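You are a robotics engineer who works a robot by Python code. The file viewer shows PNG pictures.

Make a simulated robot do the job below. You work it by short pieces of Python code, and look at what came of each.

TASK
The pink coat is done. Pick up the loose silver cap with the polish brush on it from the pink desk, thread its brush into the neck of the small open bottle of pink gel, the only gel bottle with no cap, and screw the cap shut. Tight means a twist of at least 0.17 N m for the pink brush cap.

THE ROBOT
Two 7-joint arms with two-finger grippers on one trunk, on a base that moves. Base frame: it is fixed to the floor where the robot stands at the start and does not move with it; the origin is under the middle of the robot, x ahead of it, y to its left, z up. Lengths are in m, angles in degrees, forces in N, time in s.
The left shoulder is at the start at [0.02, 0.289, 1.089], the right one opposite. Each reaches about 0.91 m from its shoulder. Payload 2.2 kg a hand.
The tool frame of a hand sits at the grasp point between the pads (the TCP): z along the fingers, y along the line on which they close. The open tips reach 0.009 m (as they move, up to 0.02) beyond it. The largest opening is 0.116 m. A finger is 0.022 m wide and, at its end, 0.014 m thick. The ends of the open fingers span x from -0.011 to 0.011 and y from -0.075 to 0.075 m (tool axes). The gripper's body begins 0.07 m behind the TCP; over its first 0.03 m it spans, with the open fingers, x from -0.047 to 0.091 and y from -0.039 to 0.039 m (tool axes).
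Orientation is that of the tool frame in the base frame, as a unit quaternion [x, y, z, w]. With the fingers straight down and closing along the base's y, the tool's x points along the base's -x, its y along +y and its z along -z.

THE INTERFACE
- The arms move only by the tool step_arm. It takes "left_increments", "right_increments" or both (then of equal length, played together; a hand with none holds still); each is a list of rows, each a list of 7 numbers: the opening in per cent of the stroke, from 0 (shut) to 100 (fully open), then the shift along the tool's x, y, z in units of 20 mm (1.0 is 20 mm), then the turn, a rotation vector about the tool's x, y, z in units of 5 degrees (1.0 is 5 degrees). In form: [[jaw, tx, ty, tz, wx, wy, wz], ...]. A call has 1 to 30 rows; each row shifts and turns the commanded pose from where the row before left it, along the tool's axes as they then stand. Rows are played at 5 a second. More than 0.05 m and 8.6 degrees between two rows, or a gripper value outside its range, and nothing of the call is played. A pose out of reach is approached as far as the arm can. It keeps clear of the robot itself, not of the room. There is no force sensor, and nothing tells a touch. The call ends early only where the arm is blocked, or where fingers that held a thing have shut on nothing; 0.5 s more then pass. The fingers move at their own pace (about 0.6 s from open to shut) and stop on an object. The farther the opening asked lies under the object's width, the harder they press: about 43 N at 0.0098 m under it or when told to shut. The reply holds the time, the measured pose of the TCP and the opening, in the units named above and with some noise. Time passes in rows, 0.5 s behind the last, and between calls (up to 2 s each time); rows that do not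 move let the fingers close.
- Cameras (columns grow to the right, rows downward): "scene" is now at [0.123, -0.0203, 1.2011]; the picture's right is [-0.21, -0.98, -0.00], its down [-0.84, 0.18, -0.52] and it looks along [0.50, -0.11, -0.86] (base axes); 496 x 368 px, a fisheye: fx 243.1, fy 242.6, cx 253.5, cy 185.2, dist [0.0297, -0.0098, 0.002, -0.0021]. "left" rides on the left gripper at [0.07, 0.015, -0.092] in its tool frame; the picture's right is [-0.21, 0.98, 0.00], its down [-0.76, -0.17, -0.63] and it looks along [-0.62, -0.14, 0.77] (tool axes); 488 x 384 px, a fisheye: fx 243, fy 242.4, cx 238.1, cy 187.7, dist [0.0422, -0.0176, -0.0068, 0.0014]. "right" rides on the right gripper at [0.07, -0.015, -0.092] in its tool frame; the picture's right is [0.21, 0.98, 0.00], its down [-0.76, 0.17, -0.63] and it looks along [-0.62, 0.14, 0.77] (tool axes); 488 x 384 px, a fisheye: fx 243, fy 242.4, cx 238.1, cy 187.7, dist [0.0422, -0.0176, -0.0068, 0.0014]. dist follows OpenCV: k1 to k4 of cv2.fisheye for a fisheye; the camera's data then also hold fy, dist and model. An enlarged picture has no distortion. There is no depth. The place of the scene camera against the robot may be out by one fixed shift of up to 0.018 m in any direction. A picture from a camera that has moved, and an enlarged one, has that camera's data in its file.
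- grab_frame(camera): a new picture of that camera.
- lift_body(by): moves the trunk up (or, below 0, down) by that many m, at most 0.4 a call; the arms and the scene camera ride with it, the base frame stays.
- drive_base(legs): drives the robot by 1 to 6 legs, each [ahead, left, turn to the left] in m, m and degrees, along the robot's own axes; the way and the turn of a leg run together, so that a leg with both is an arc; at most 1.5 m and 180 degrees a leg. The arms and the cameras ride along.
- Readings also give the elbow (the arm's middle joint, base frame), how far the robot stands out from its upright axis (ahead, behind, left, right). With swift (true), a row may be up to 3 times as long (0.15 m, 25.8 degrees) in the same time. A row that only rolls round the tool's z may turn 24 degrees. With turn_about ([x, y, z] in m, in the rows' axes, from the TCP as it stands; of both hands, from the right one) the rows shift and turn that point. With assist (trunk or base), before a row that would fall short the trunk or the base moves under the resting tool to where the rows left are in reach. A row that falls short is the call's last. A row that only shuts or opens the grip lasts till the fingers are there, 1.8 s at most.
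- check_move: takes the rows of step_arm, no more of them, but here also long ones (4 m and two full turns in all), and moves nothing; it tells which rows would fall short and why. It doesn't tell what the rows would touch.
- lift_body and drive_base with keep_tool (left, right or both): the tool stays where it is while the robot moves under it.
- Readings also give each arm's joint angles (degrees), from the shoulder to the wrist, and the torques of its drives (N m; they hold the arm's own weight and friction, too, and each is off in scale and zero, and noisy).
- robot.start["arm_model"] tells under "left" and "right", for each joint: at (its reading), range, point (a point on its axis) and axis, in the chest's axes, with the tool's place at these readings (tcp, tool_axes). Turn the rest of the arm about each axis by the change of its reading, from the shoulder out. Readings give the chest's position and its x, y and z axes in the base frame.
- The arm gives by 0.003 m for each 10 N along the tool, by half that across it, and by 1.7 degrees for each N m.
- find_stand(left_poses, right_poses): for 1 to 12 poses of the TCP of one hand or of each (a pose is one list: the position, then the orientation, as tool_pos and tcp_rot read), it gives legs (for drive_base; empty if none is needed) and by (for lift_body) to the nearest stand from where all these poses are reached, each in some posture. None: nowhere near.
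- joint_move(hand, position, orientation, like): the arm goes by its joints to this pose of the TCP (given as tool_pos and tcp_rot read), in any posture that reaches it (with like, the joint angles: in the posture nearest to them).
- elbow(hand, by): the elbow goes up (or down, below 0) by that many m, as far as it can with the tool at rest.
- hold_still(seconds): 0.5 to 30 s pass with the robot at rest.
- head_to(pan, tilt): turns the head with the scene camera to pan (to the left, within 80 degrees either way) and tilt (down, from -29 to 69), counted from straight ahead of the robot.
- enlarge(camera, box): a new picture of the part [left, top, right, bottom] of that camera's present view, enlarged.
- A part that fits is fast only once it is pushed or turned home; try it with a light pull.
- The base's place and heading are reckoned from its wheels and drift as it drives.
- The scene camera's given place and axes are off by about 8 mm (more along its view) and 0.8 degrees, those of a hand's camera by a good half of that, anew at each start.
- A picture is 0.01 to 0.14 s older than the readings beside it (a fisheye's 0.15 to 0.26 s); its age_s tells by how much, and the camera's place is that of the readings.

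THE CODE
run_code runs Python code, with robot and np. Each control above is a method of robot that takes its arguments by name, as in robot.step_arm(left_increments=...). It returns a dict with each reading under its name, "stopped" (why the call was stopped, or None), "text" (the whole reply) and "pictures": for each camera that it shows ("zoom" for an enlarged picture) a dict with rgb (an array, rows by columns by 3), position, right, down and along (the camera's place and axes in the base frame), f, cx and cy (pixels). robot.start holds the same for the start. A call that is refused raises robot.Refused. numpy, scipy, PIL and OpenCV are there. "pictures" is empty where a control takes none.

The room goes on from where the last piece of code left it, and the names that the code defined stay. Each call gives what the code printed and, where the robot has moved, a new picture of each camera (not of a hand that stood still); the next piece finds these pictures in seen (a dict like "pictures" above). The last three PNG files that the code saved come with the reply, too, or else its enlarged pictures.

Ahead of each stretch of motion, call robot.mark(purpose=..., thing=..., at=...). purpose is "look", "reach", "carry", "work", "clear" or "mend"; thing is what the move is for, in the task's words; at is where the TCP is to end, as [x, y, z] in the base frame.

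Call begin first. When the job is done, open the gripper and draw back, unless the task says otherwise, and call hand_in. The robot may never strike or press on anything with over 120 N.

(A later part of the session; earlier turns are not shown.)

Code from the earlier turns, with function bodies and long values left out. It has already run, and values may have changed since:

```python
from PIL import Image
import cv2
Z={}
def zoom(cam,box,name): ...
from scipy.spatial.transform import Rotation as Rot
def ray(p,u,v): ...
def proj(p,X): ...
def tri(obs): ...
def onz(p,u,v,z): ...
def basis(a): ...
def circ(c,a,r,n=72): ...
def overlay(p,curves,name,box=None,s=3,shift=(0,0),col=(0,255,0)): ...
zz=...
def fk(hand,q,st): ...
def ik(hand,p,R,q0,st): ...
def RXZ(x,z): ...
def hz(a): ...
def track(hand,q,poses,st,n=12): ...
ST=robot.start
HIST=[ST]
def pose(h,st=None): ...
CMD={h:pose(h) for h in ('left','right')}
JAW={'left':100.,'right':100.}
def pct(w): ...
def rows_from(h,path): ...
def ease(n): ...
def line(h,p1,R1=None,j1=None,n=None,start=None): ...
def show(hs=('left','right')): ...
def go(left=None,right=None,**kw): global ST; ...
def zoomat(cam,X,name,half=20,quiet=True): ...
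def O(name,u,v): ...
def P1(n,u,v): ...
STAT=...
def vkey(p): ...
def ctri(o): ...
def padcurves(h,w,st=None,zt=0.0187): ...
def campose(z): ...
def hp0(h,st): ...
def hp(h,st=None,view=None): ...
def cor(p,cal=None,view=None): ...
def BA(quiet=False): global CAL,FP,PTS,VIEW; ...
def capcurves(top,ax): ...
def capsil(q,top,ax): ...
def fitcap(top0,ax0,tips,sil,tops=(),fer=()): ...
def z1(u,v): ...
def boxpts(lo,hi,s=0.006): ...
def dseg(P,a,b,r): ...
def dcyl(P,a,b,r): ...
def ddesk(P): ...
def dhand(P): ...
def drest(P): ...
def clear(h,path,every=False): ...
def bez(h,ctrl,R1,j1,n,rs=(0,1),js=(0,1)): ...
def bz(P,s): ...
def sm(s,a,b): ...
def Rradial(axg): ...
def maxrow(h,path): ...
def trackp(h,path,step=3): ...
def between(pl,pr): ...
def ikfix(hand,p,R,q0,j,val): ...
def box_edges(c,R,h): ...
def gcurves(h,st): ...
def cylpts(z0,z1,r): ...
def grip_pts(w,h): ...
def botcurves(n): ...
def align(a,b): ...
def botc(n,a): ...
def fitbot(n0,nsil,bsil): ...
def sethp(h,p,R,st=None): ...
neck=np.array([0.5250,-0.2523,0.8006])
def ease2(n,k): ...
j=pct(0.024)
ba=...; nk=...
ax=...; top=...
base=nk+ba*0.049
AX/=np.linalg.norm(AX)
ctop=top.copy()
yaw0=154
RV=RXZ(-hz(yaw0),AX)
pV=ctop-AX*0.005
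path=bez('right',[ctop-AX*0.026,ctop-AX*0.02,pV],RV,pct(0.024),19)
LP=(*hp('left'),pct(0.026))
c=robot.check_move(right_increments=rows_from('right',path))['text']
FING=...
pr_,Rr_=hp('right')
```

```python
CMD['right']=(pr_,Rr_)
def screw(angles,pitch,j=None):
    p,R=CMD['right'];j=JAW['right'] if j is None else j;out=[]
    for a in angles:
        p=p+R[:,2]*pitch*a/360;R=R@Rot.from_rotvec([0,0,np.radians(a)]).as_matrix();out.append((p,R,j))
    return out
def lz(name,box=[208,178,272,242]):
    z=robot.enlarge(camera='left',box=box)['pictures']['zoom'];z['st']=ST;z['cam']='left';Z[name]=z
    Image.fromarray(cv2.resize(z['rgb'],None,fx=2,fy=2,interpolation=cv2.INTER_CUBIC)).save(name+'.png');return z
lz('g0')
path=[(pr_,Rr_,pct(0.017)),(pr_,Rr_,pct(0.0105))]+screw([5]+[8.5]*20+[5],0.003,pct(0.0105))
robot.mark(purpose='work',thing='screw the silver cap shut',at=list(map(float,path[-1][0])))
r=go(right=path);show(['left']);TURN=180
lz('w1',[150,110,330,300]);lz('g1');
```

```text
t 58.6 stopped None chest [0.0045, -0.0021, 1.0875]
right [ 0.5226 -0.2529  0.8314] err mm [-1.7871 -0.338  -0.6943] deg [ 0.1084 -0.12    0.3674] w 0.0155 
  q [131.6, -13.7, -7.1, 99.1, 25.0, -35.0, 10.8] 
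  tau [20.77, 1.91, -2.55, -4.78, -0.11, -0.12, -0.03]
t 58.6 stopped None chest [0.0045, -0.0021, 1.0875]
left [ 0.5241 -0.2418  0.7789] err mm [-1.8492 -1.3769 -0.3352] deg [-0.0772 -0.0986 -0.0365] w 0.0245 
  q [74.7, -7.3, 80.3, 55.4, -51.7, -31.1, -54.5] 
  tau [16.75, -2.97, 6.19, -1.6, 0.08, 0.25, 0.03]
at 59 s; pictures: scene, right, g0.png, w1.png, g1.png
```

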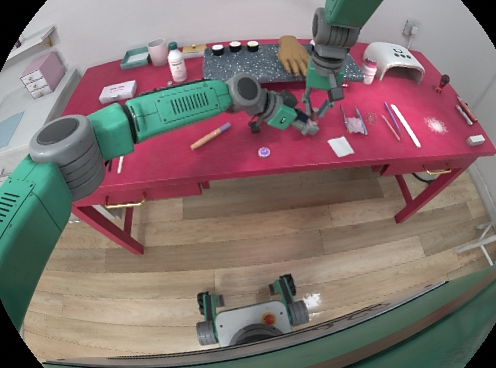

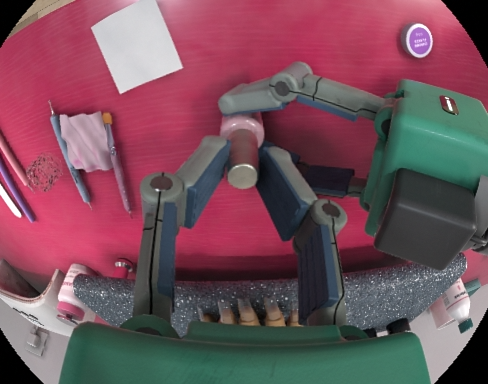

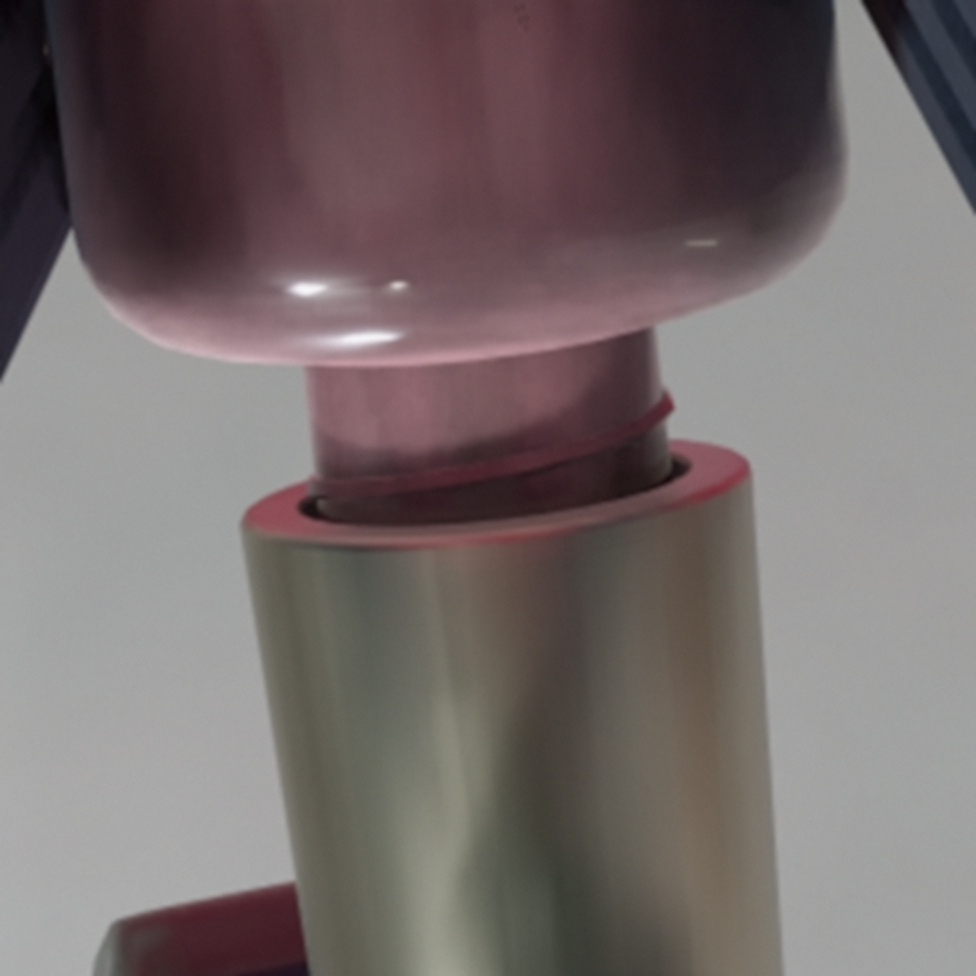

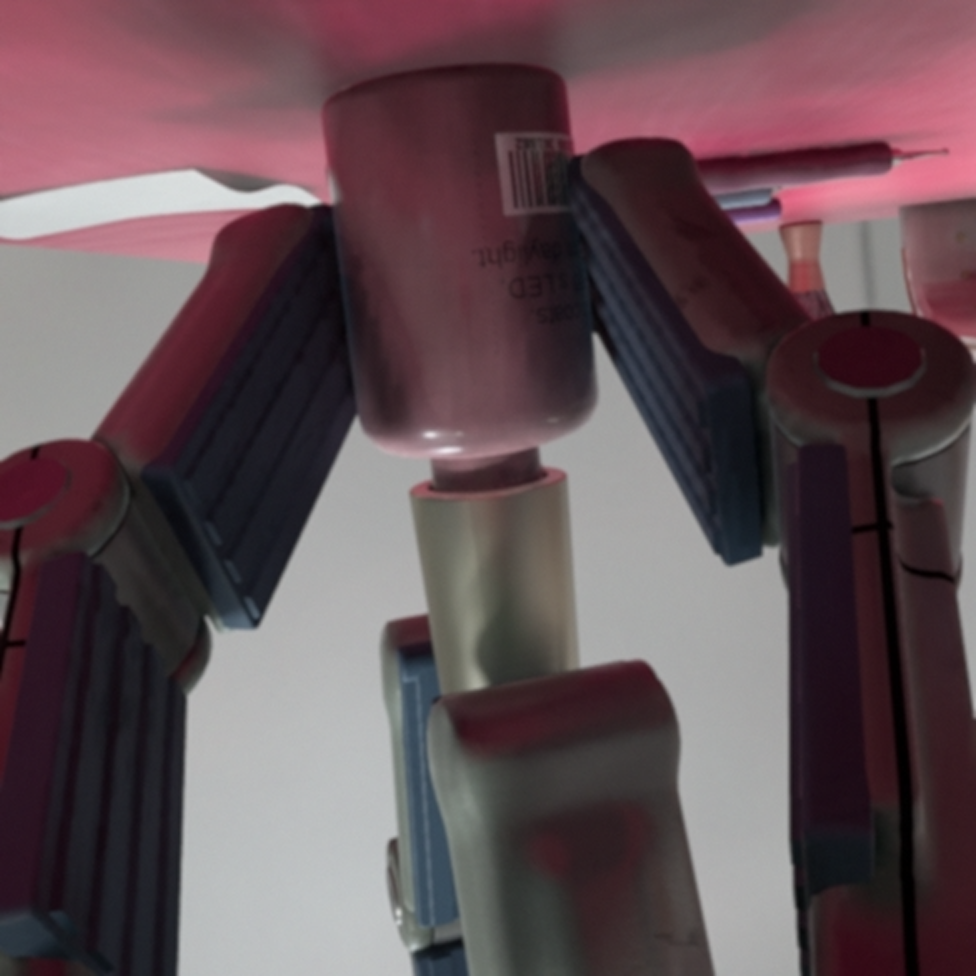

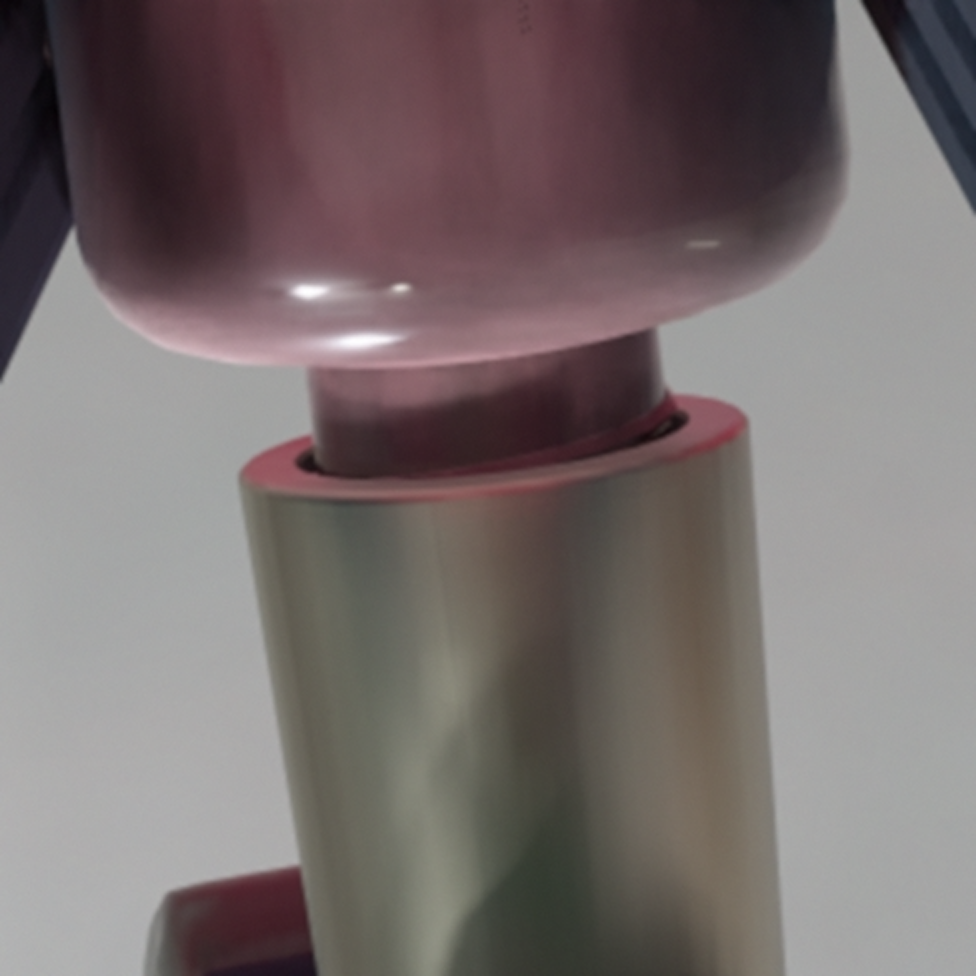

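```python
path=screw([6]+[8.5]*17+[5],0.0032)
c=robot.check_move(right_increments=rows_from('right',path))['text'];print(c)
if c.startswith('every'):
    robot.mark(purpose='work',thing='screw the silver cap shut',at=list(map(float,path[-1][0])))
    r=go(right=path);show(['left']);TURN+=155.5
    lz('w2',[150,110,330,300]);lz('g2');
```

```text
every row is in reach
t 62.8 stopped None chest [0.0044, -0.0018, 1.0875]
right [ 0.524  -0.2528  0.8307] err mm [-0.3883 -0.2287 -0.0121] deg [ 0.0384 -0.0583  0.2808] w 0.0155 
  q [130.7, -18.1, -11.3, 99.1, 34.4, -37.0, 159.3] 
  tau [20.69, 2.01, -3.14, -3.95, -0.08, -0.09, -0.06]
t 62.8 stopped None chest [0.0044, -0.0018, 1.0875]
left [ 0.5241 -0.2417  0.7789] err mm [-1.8492 -1.2769 -0.3352] deg [-0.1876 -0.2071 -0.0669] w 0.0245 
  q [74.7, -7.3, 80.3, 55.4, -51.7, -31.1, -54.6] 
  tau [15.74, -2.76, 6.03, -1.6, 0.23, 0.25, 0.13]
at 63 s; pictures: scene, right, w2.png, g2.png
```

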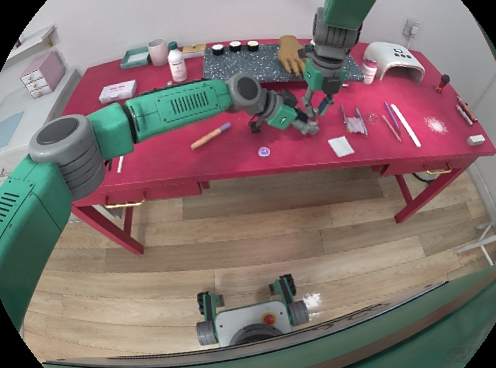

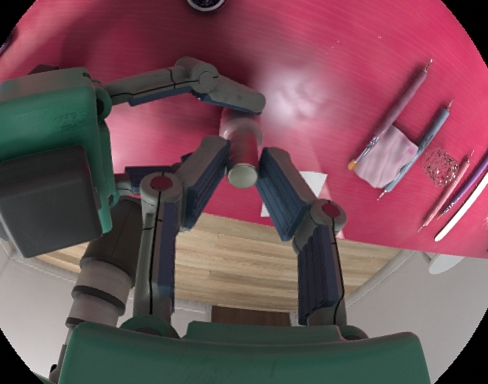

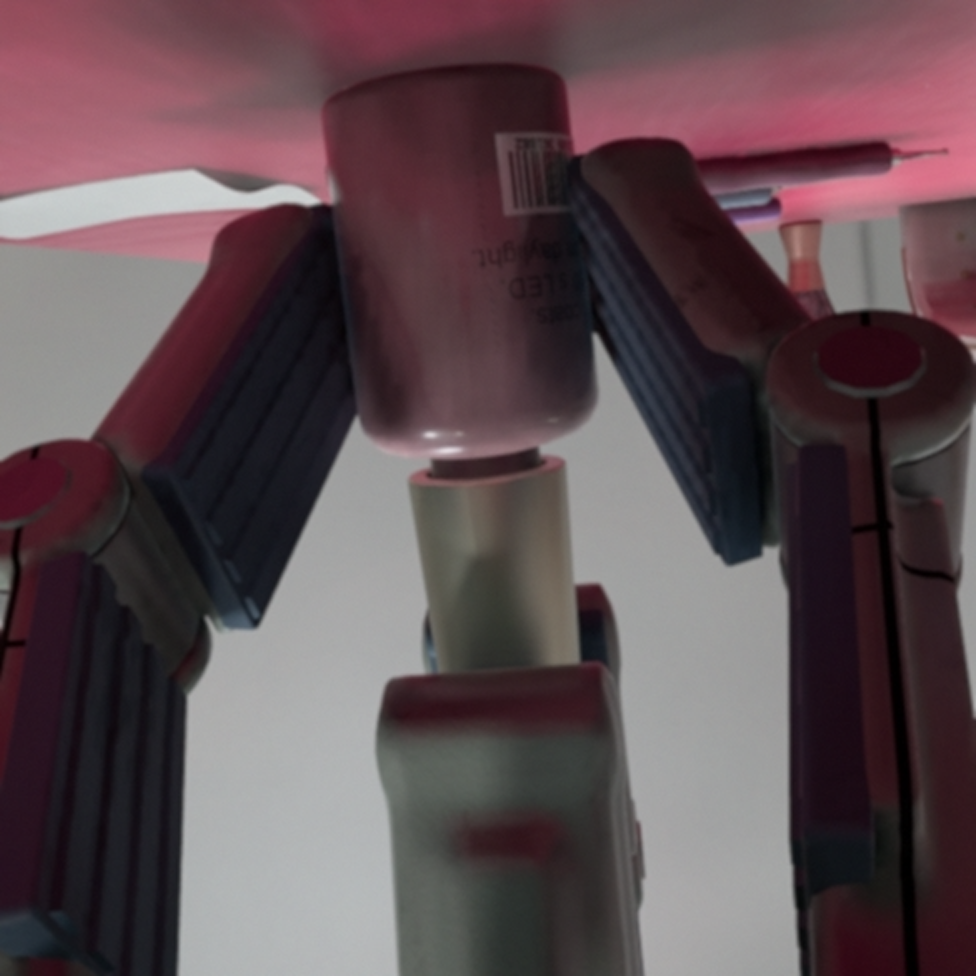

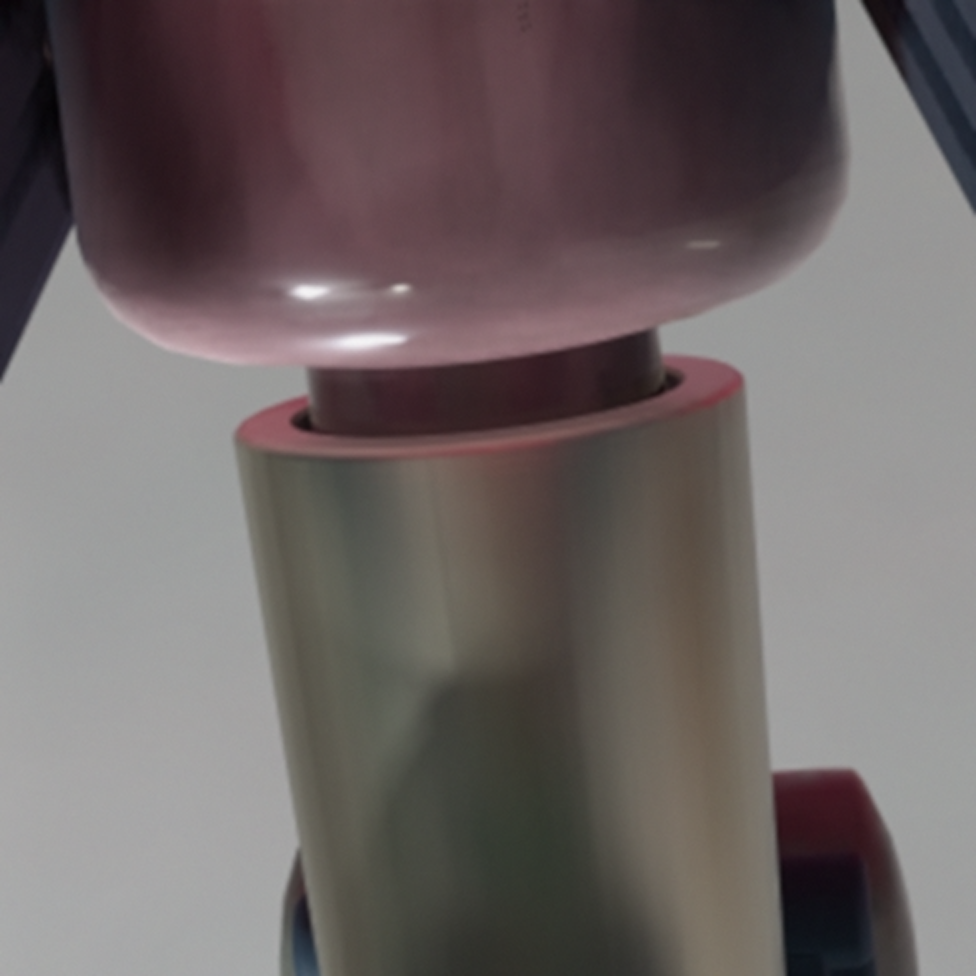

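```python
p,R=CMD['right']
back=[(p,R,pct(0.023))]+screw([-8,-14]+[-19]*10+[-14,-8],0,pct(0.023))
c=robot.check_move(right_increments=rows_from('right',back))['text'];print(c)
if c.startswith('every'):
    robot.mark(purpose='work',thing='screw the silver cap shut',at=list(map(float,p)))
    r=go(right=back)
    zoomat('scene',ctop,'s24',half=28);zoomat('right',ctop-zz*0.013,'r24',half=90);lz('g3');
```

```text
every row is in reach
t 66.7 stopped None chest [0.0051, -0.0017, 1.0869]
right [ 0.524  -0.2537  0.8301] err mm [-0.3883 -1.1287 -0.6121] deg [-0.2319  0.0057  0.6438] w 0.0215 
  q [125.7, 19.4, 26.2, 98.9, -51.3, -44.2, -10.3] 
  tau [21.96, -1.73, 6.2, -4.24, -0.08, -0.04, -0.04]
at 67 s; pictures: scene, right, s24.png, r24.png, g3.png
```

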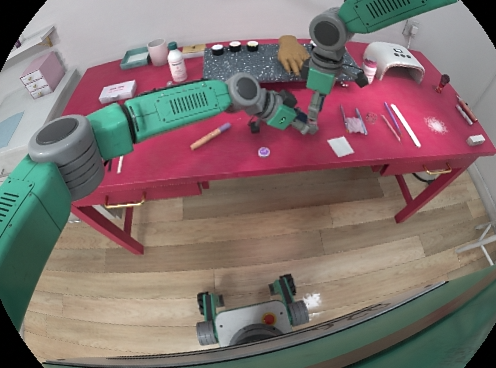

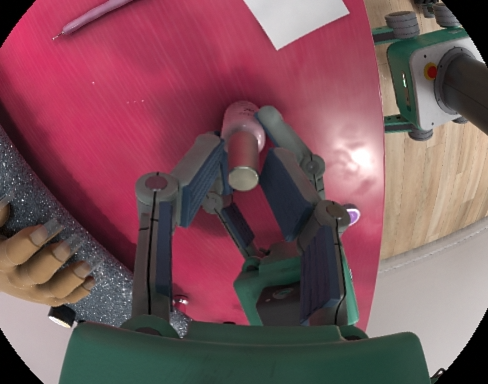

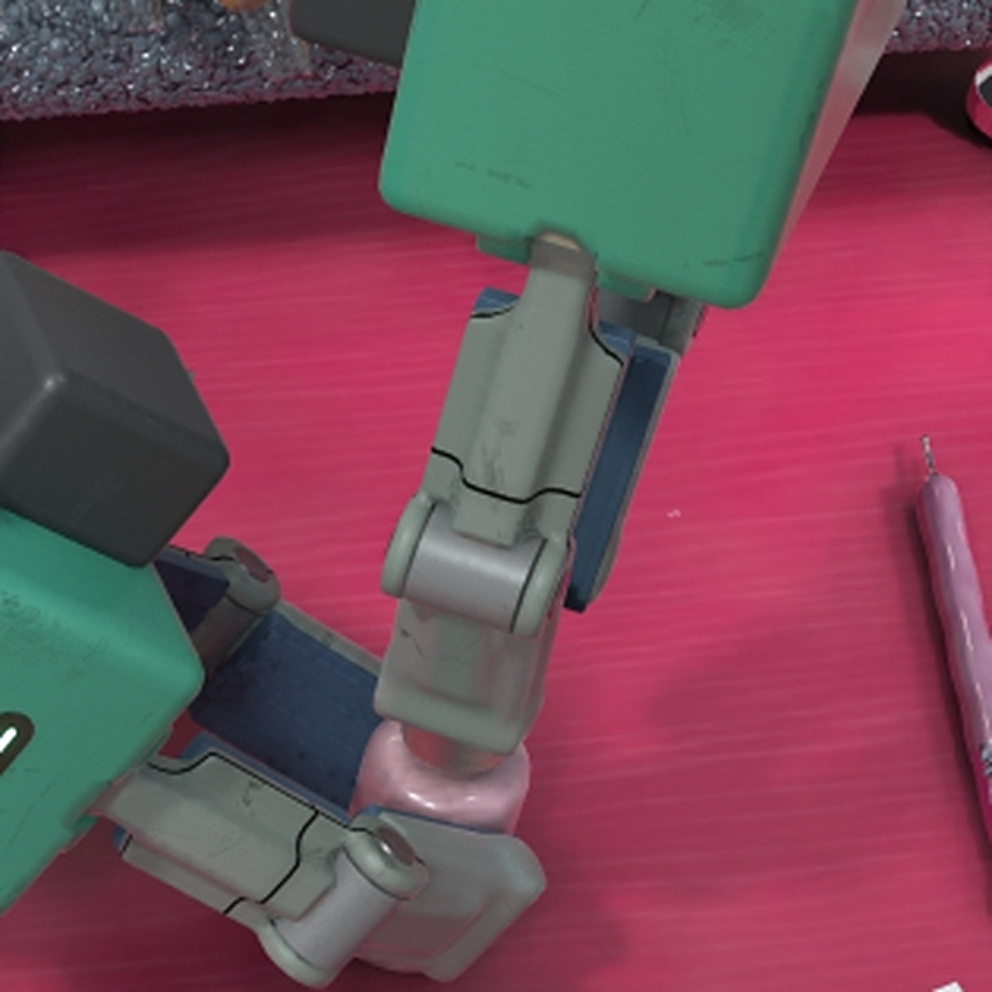

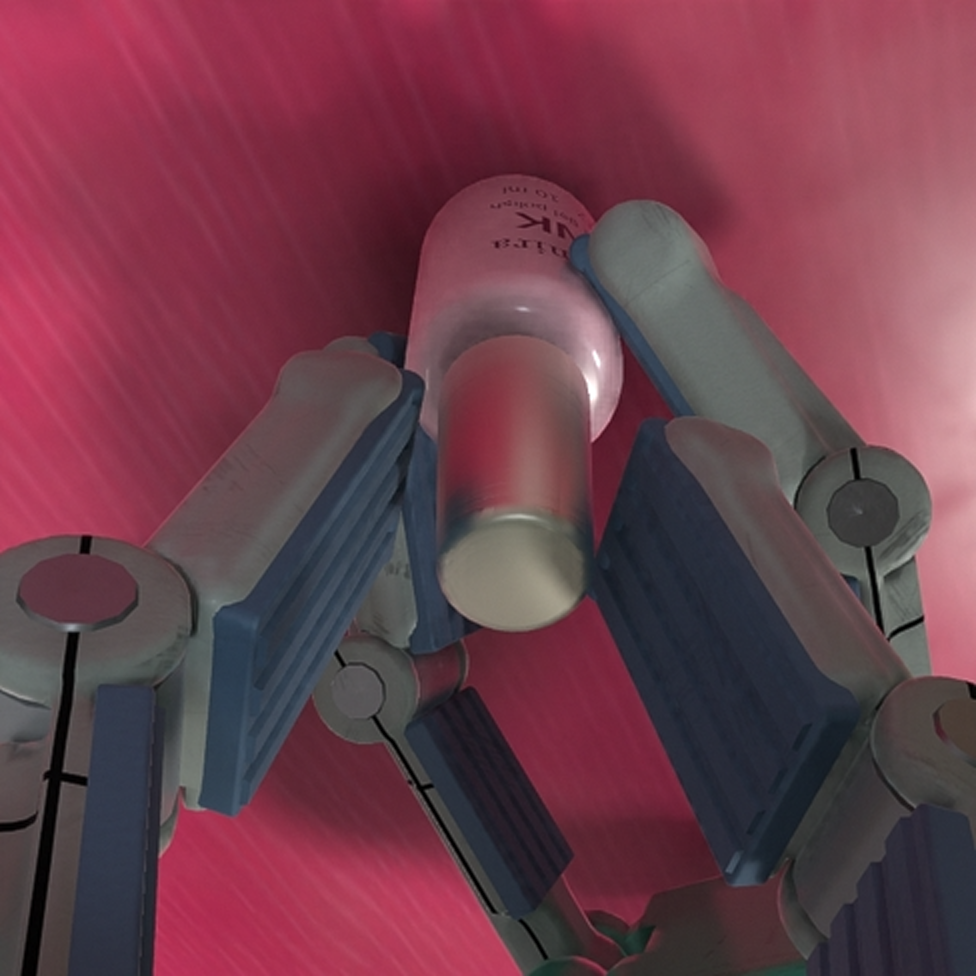

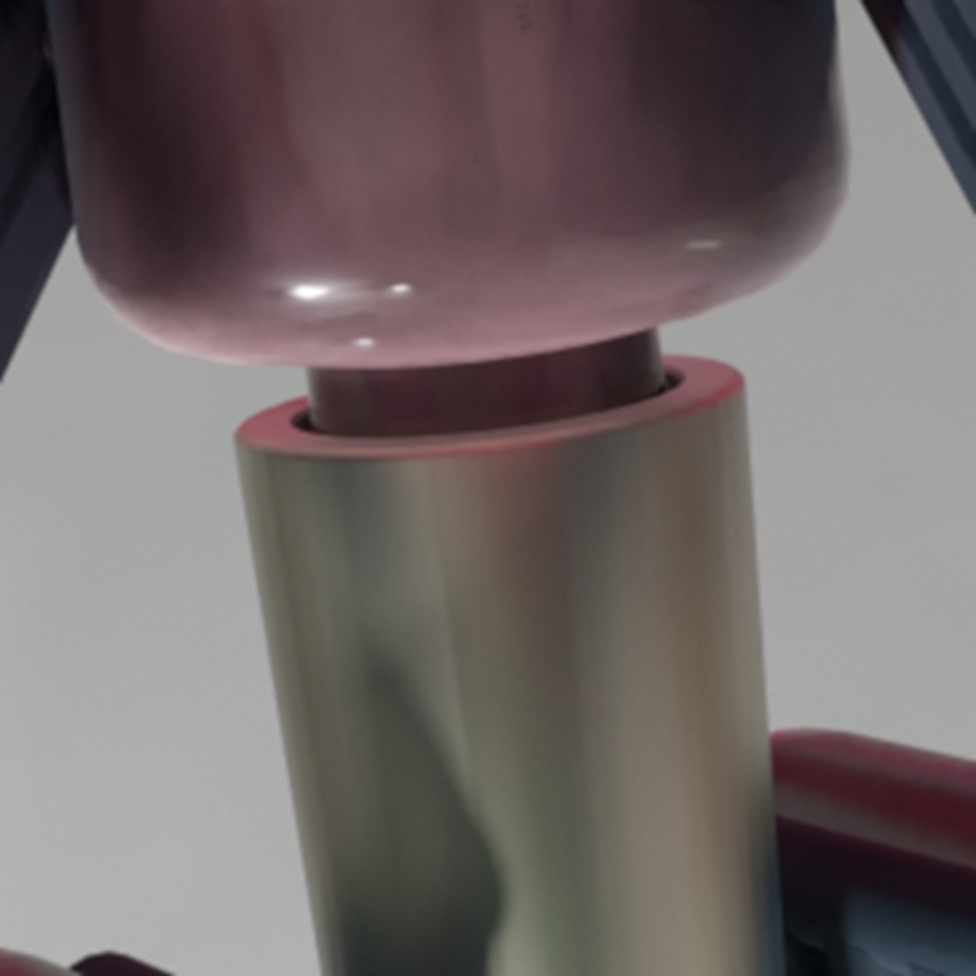

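```python
print('tau7 free',[h['right_joint torques'][6] for h in HIST])
p,R=CMD['right']
path=[(p,R,pct(0.017)),(p,R,pct(0.0105))]+screw([5]+[8.5]*14+[6],0.0032,pct(0.0105))
robot.mark(purpose='work',thing='screw the silver cap shut',at=list(map(float,path[-1][0])))
r=go(right=path);show(['left']);TURN+=130
lz('w4',[150,110,330,300]);lz('g4');
```

```text
tau7 free [-0.03, -0.03, -0.05, -0.08, -0.04, 0.01, -0.07, -0.01, -0.01, -0.07, -0.07, 0.0, -0.02, -0.03, -0.04, -0.06, -0.04, -0.07, -0.06, 0.0, -0.03, -0.06, -0.04]
t 70.9 stopped None chest [0.0062, -0.0018, 1.0887]
right [ 0.5234 -0.254   0.8274] err mm [-0.9893 -1.421  -2.1565] deg [-0.1718 -0.0893  0.5224] w 0.0153 
  q [131.4, -1.1, 5.0, 99.0, -6.8, -32.2, 87.2] 
  tau [21.91, 0.18, 1.07, -4.77, 0.14, 0.1, 0.01]
t 70.9 stopped None chest [0.0062, -0.0018, 1.0887]
left [ 0.5244 -0.2415  0.7789] err mm [-1.5492 -1.0769 -0.3352] deg [-0.1191 -0.3533 -0.1746] w 0.0245 
  q [74.7, -7.2, 80.3, 55.5, -51.8, -30.9, -54.7] 
  tau [16.43, -2.86, 6.35, -0.88, 0.39, 0.16, 0.23]
at 71 s; pictures: scene, right, w4.png, g4.png
```

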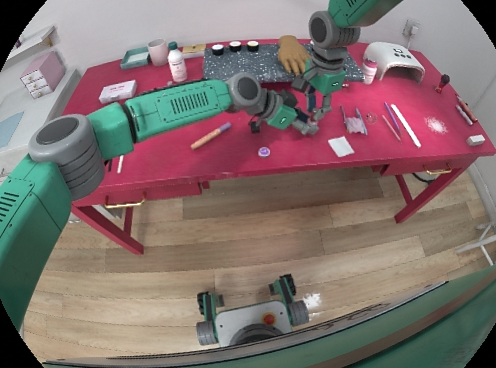

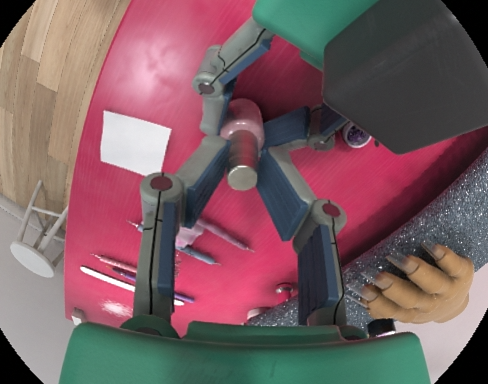

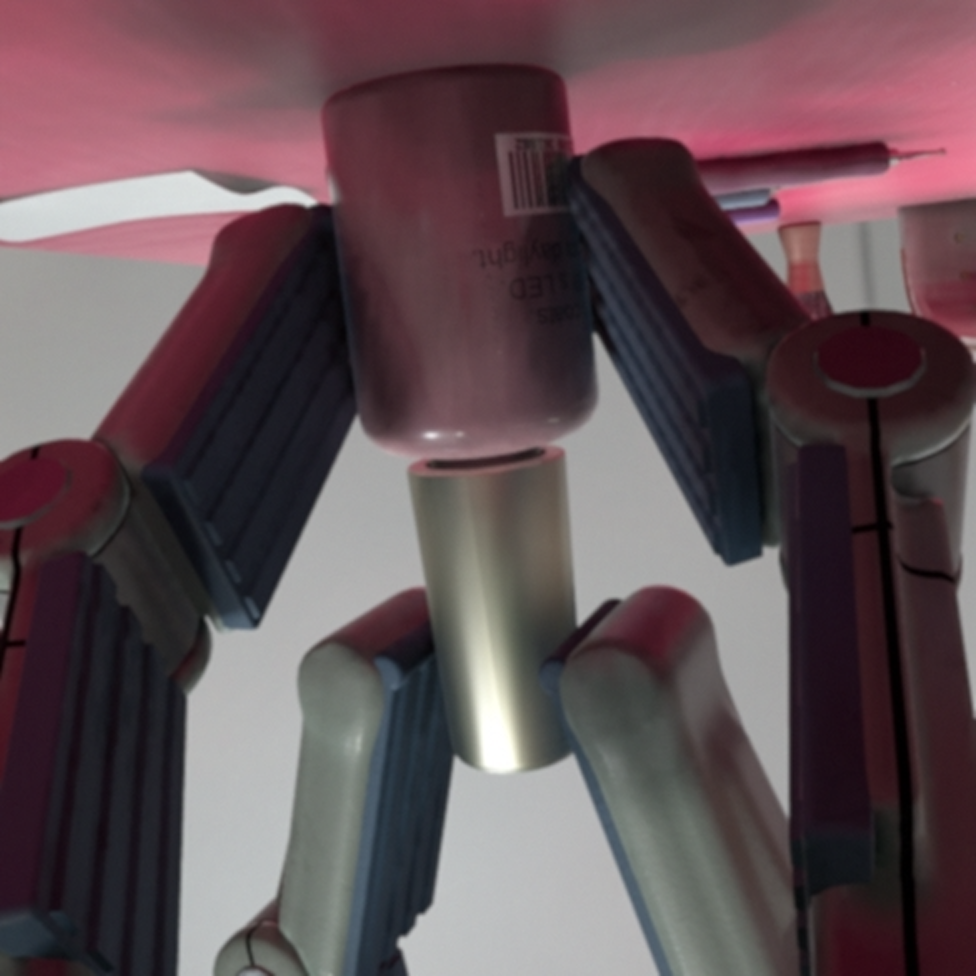

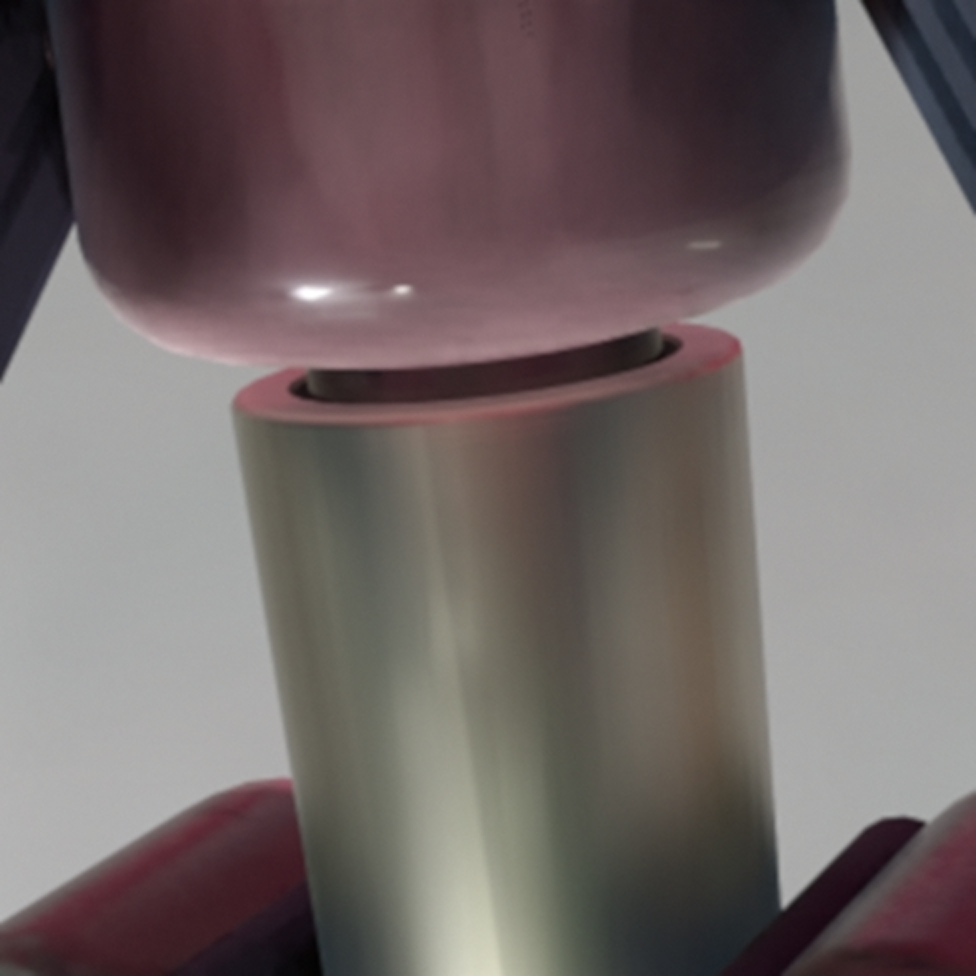

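```python
path=screw([6]+[8.5]*6+[5],0.0032)
r=go(right=path);show(['left']);TURN+=62
lz('w5',[150,110,330,300]);lz('g5');
```

```text
t 72.8 stopped None chest [0.0064, -0.0014, 1.0885]
right [ 0.5245 -0.2538  0.8284] err mm [ 0.1102 -1.2173 -0.6054] deg [-0.2622 -0.1848  0.5205] w 0.0153 
  q [131.4, -11.5, -4.7, 99.0, 19.0, -33.4, 128.8] 
  tau [20.88, 2.29, -1.76, -3.54, 0.01, -0.3, 0.09]
t 72.8 stopped None chest [0.0064, -0.0014, 1.0885]
left [ 0.5243 -0.2416  0.7789] err mm [-1.6492 -1.1769 -0.3352] deg [-0.1235 -0.4289 -0.3179] w 0.0245 
  q [74.6, -7.3, 80.4, 55.3, -51.8, -31.2, -54.9] 
  tau [15.98, -1.76, 6.26, -1.13, 0.26, 0.42, 0.24]
at 73 s; pictures: scene, right, w5.png, g5.png
```

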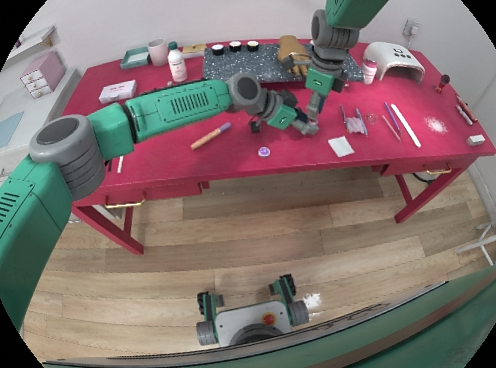

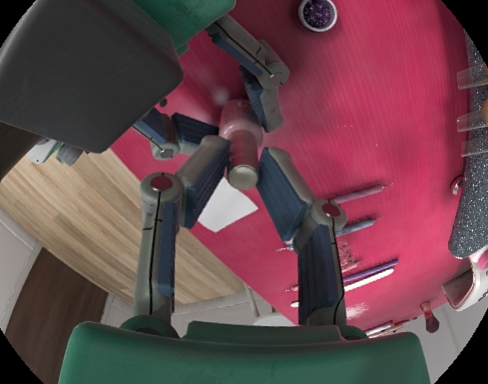

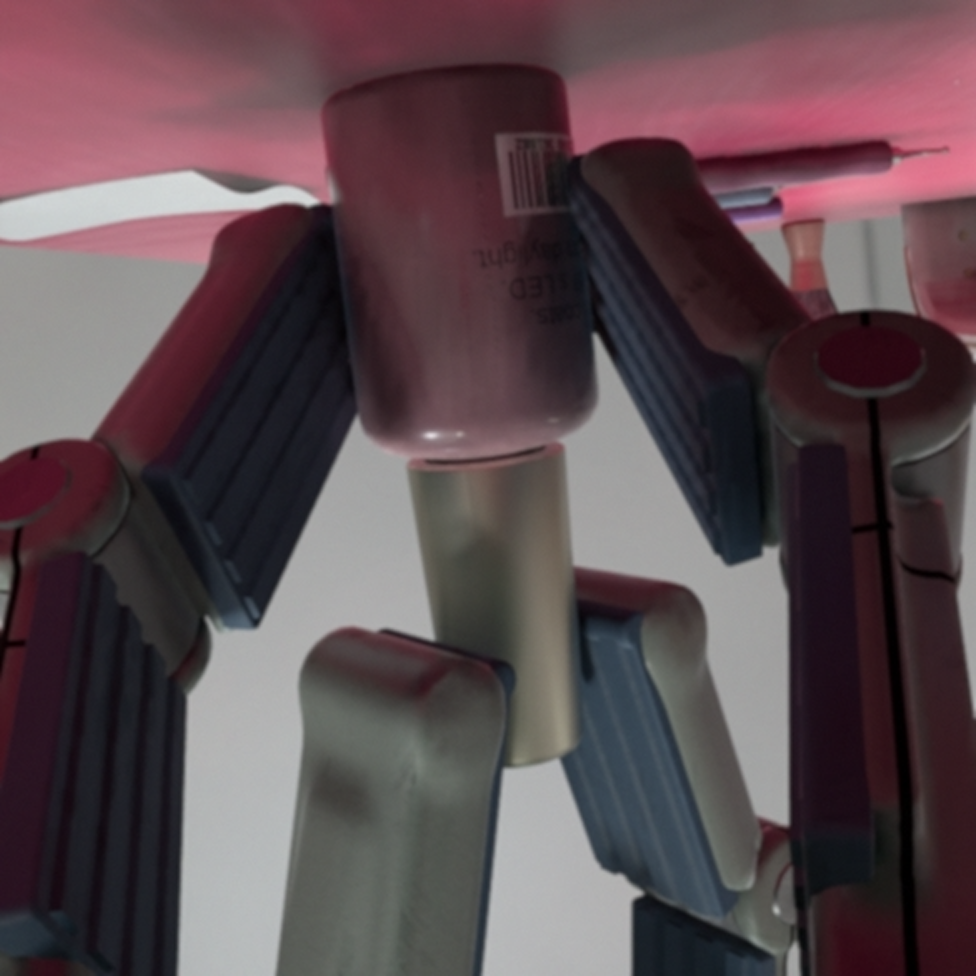

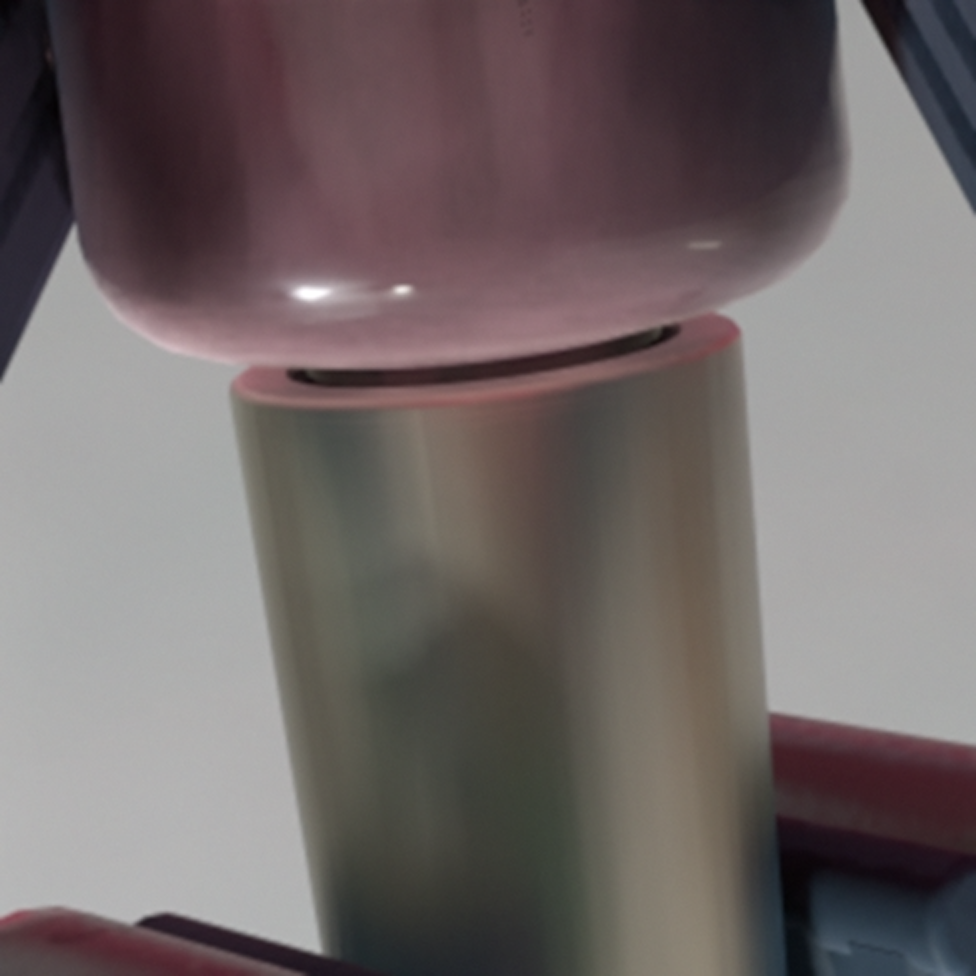

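```python
path=screw([4,5,5,4],0.0032)
r=go(right=path);show(['left']);TURN+=18
lz('w6',[150,110,330,300]);lz('g6');
def rimrow(n):
    im=Z[n]['rgb'].astype(float);col=im[160:290,225:255].mean(1);d=col[:,0]-col[:,1]
    return np.round(col.sum(1)[18:50]).astype(int)
for n in('g4','g5','g6'): print(n,rimrow(n))
```

```text
t 73.9 stopped None chest [0.0063, -0.0016, 1.0884]
right [ 0.5247 -0.2538  0.8283] err mm [ 0.31   -1.2162 -0.5454] deg [-0.0879  0.0749  0.255 ] w 0.0147 
  q [131.0, -13.9, -7.1, 98.8, 24.9, -34.7, 142.6] 
  tau [20.34, 1.52, -1.92, -4.47, 0.02, -0.19, 0.0]
t 73.9 stopped None chest [0.0063, -0.0016, 1.0884]
left [ 0.5243 -0.2416  0.7789] err mm [-1.6492 -1.1769 -0.3352] deg [-0.1148 -0.2776 -0.0313] w 0.0245 
  q [74.6, -7.3, 80.4, 55.4, -51.7, -31.1, -54.6] 
  tau [16.51, -3.17, 6.1, -0.59, 0.29, 0.14, 0.19]
g4 [391 352 292 223 167 137 129 128 129 128 129 129 130 130 131 132 133 133 139 161 197 239 271 292 306 321 334 339 334 323 314 307]
g5 [387 342 281 214 159 130 122 123 122 124 141 176 226 270 300 317 330 343 352 352 344 330 315 302 296 294 295 297 298 297 295 294]
g6 [384 341 280 214 161 132 123 123 123 127 147 186 238 282 308 324 337 351 358 358 348 334 320 309 302 300 301 302 303 301 299 298]
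at 74 s; pictures: scene, right, w6.png, g6.png
```

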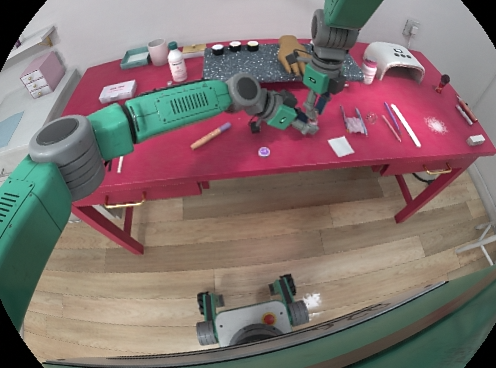

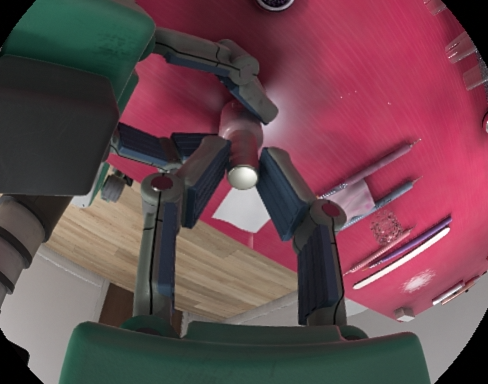

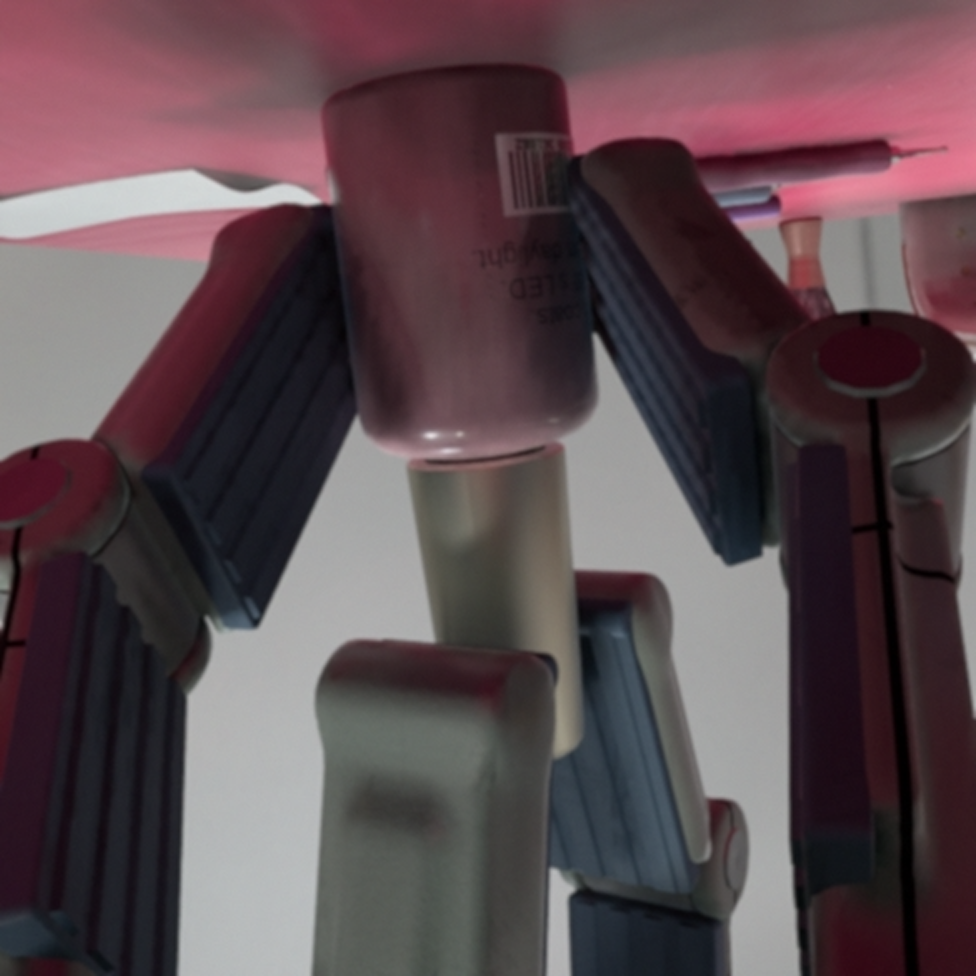

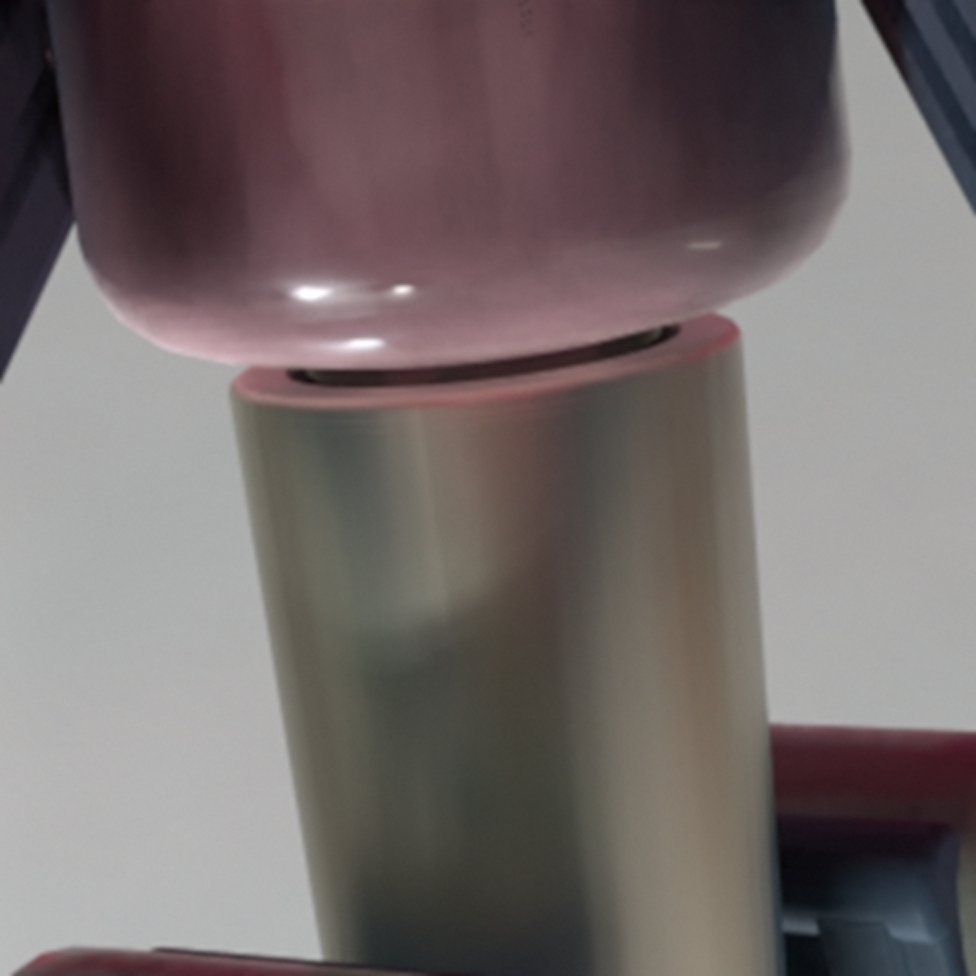

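```python
p,R=CMD['right']
path=[(p,R,pct(0.004))]*2+screw([3,4,4,3],0.0,pct(0.004))
pathL=[(*CMD['left'],JAW['left'])]+[(*CMD['left'],pct(0.016))]*5
r=go(left=pathL,right=path);TURN+=14
lz('w7',[150,110,330,300]);lz('g7');
for n in('g5','g6','g7'): print(n,rimrow(n))
```

```text
t 75.9 stopped None chest [0.0065, -0.0015, 1.0884]
left [ 0.5248 -0.2405  0.7798] err mm [-1.1492 -0.0769  0.5648] deg [-0.1302 -0.3613 -0.5368] w 0.0241 
  q [74.5, -7.3, 80.7, 55.2, -51.6, -31.5, -55.3] 
  tau [18.0, -3.41, 7.0, -0.81, 0.55, 0.87, 0.3]
right [ 0.5248 -0.2534  0.8283] err mm [ 0.41   -0.8162 -0.5454] deg [-0.3021  0.0031  0.7169] w 0.0143 
  q [130.8, -16.4, -9.4, 99.0, 30.3, -35.7, 152.0] 
  tau [21.18, 2.77, -2.31, -4.59, 0.11, 0.21, 0.15]
g5 [387 342 281 214 159 130 122 123 122 124 141 176 226 270 300 317 330 343 352 352 344 330 315 302 296 294 295 297 298 297 295 294]
g6 [384 341 280 214 161 132 123 123 123 127 147 186 238 282 308 324 337 351 358 358 348 334 320 309 302 300 301 302 303 301 299 298]
g7 [392 353 297 234 175 139 124 121 125 141 177 227 277 311 329 340 351 358 359 352 341 331 322 314 308 307 307 308 307 305 303 302]
at 76 s; pictures: scene, right, w7.png, g7.png
```

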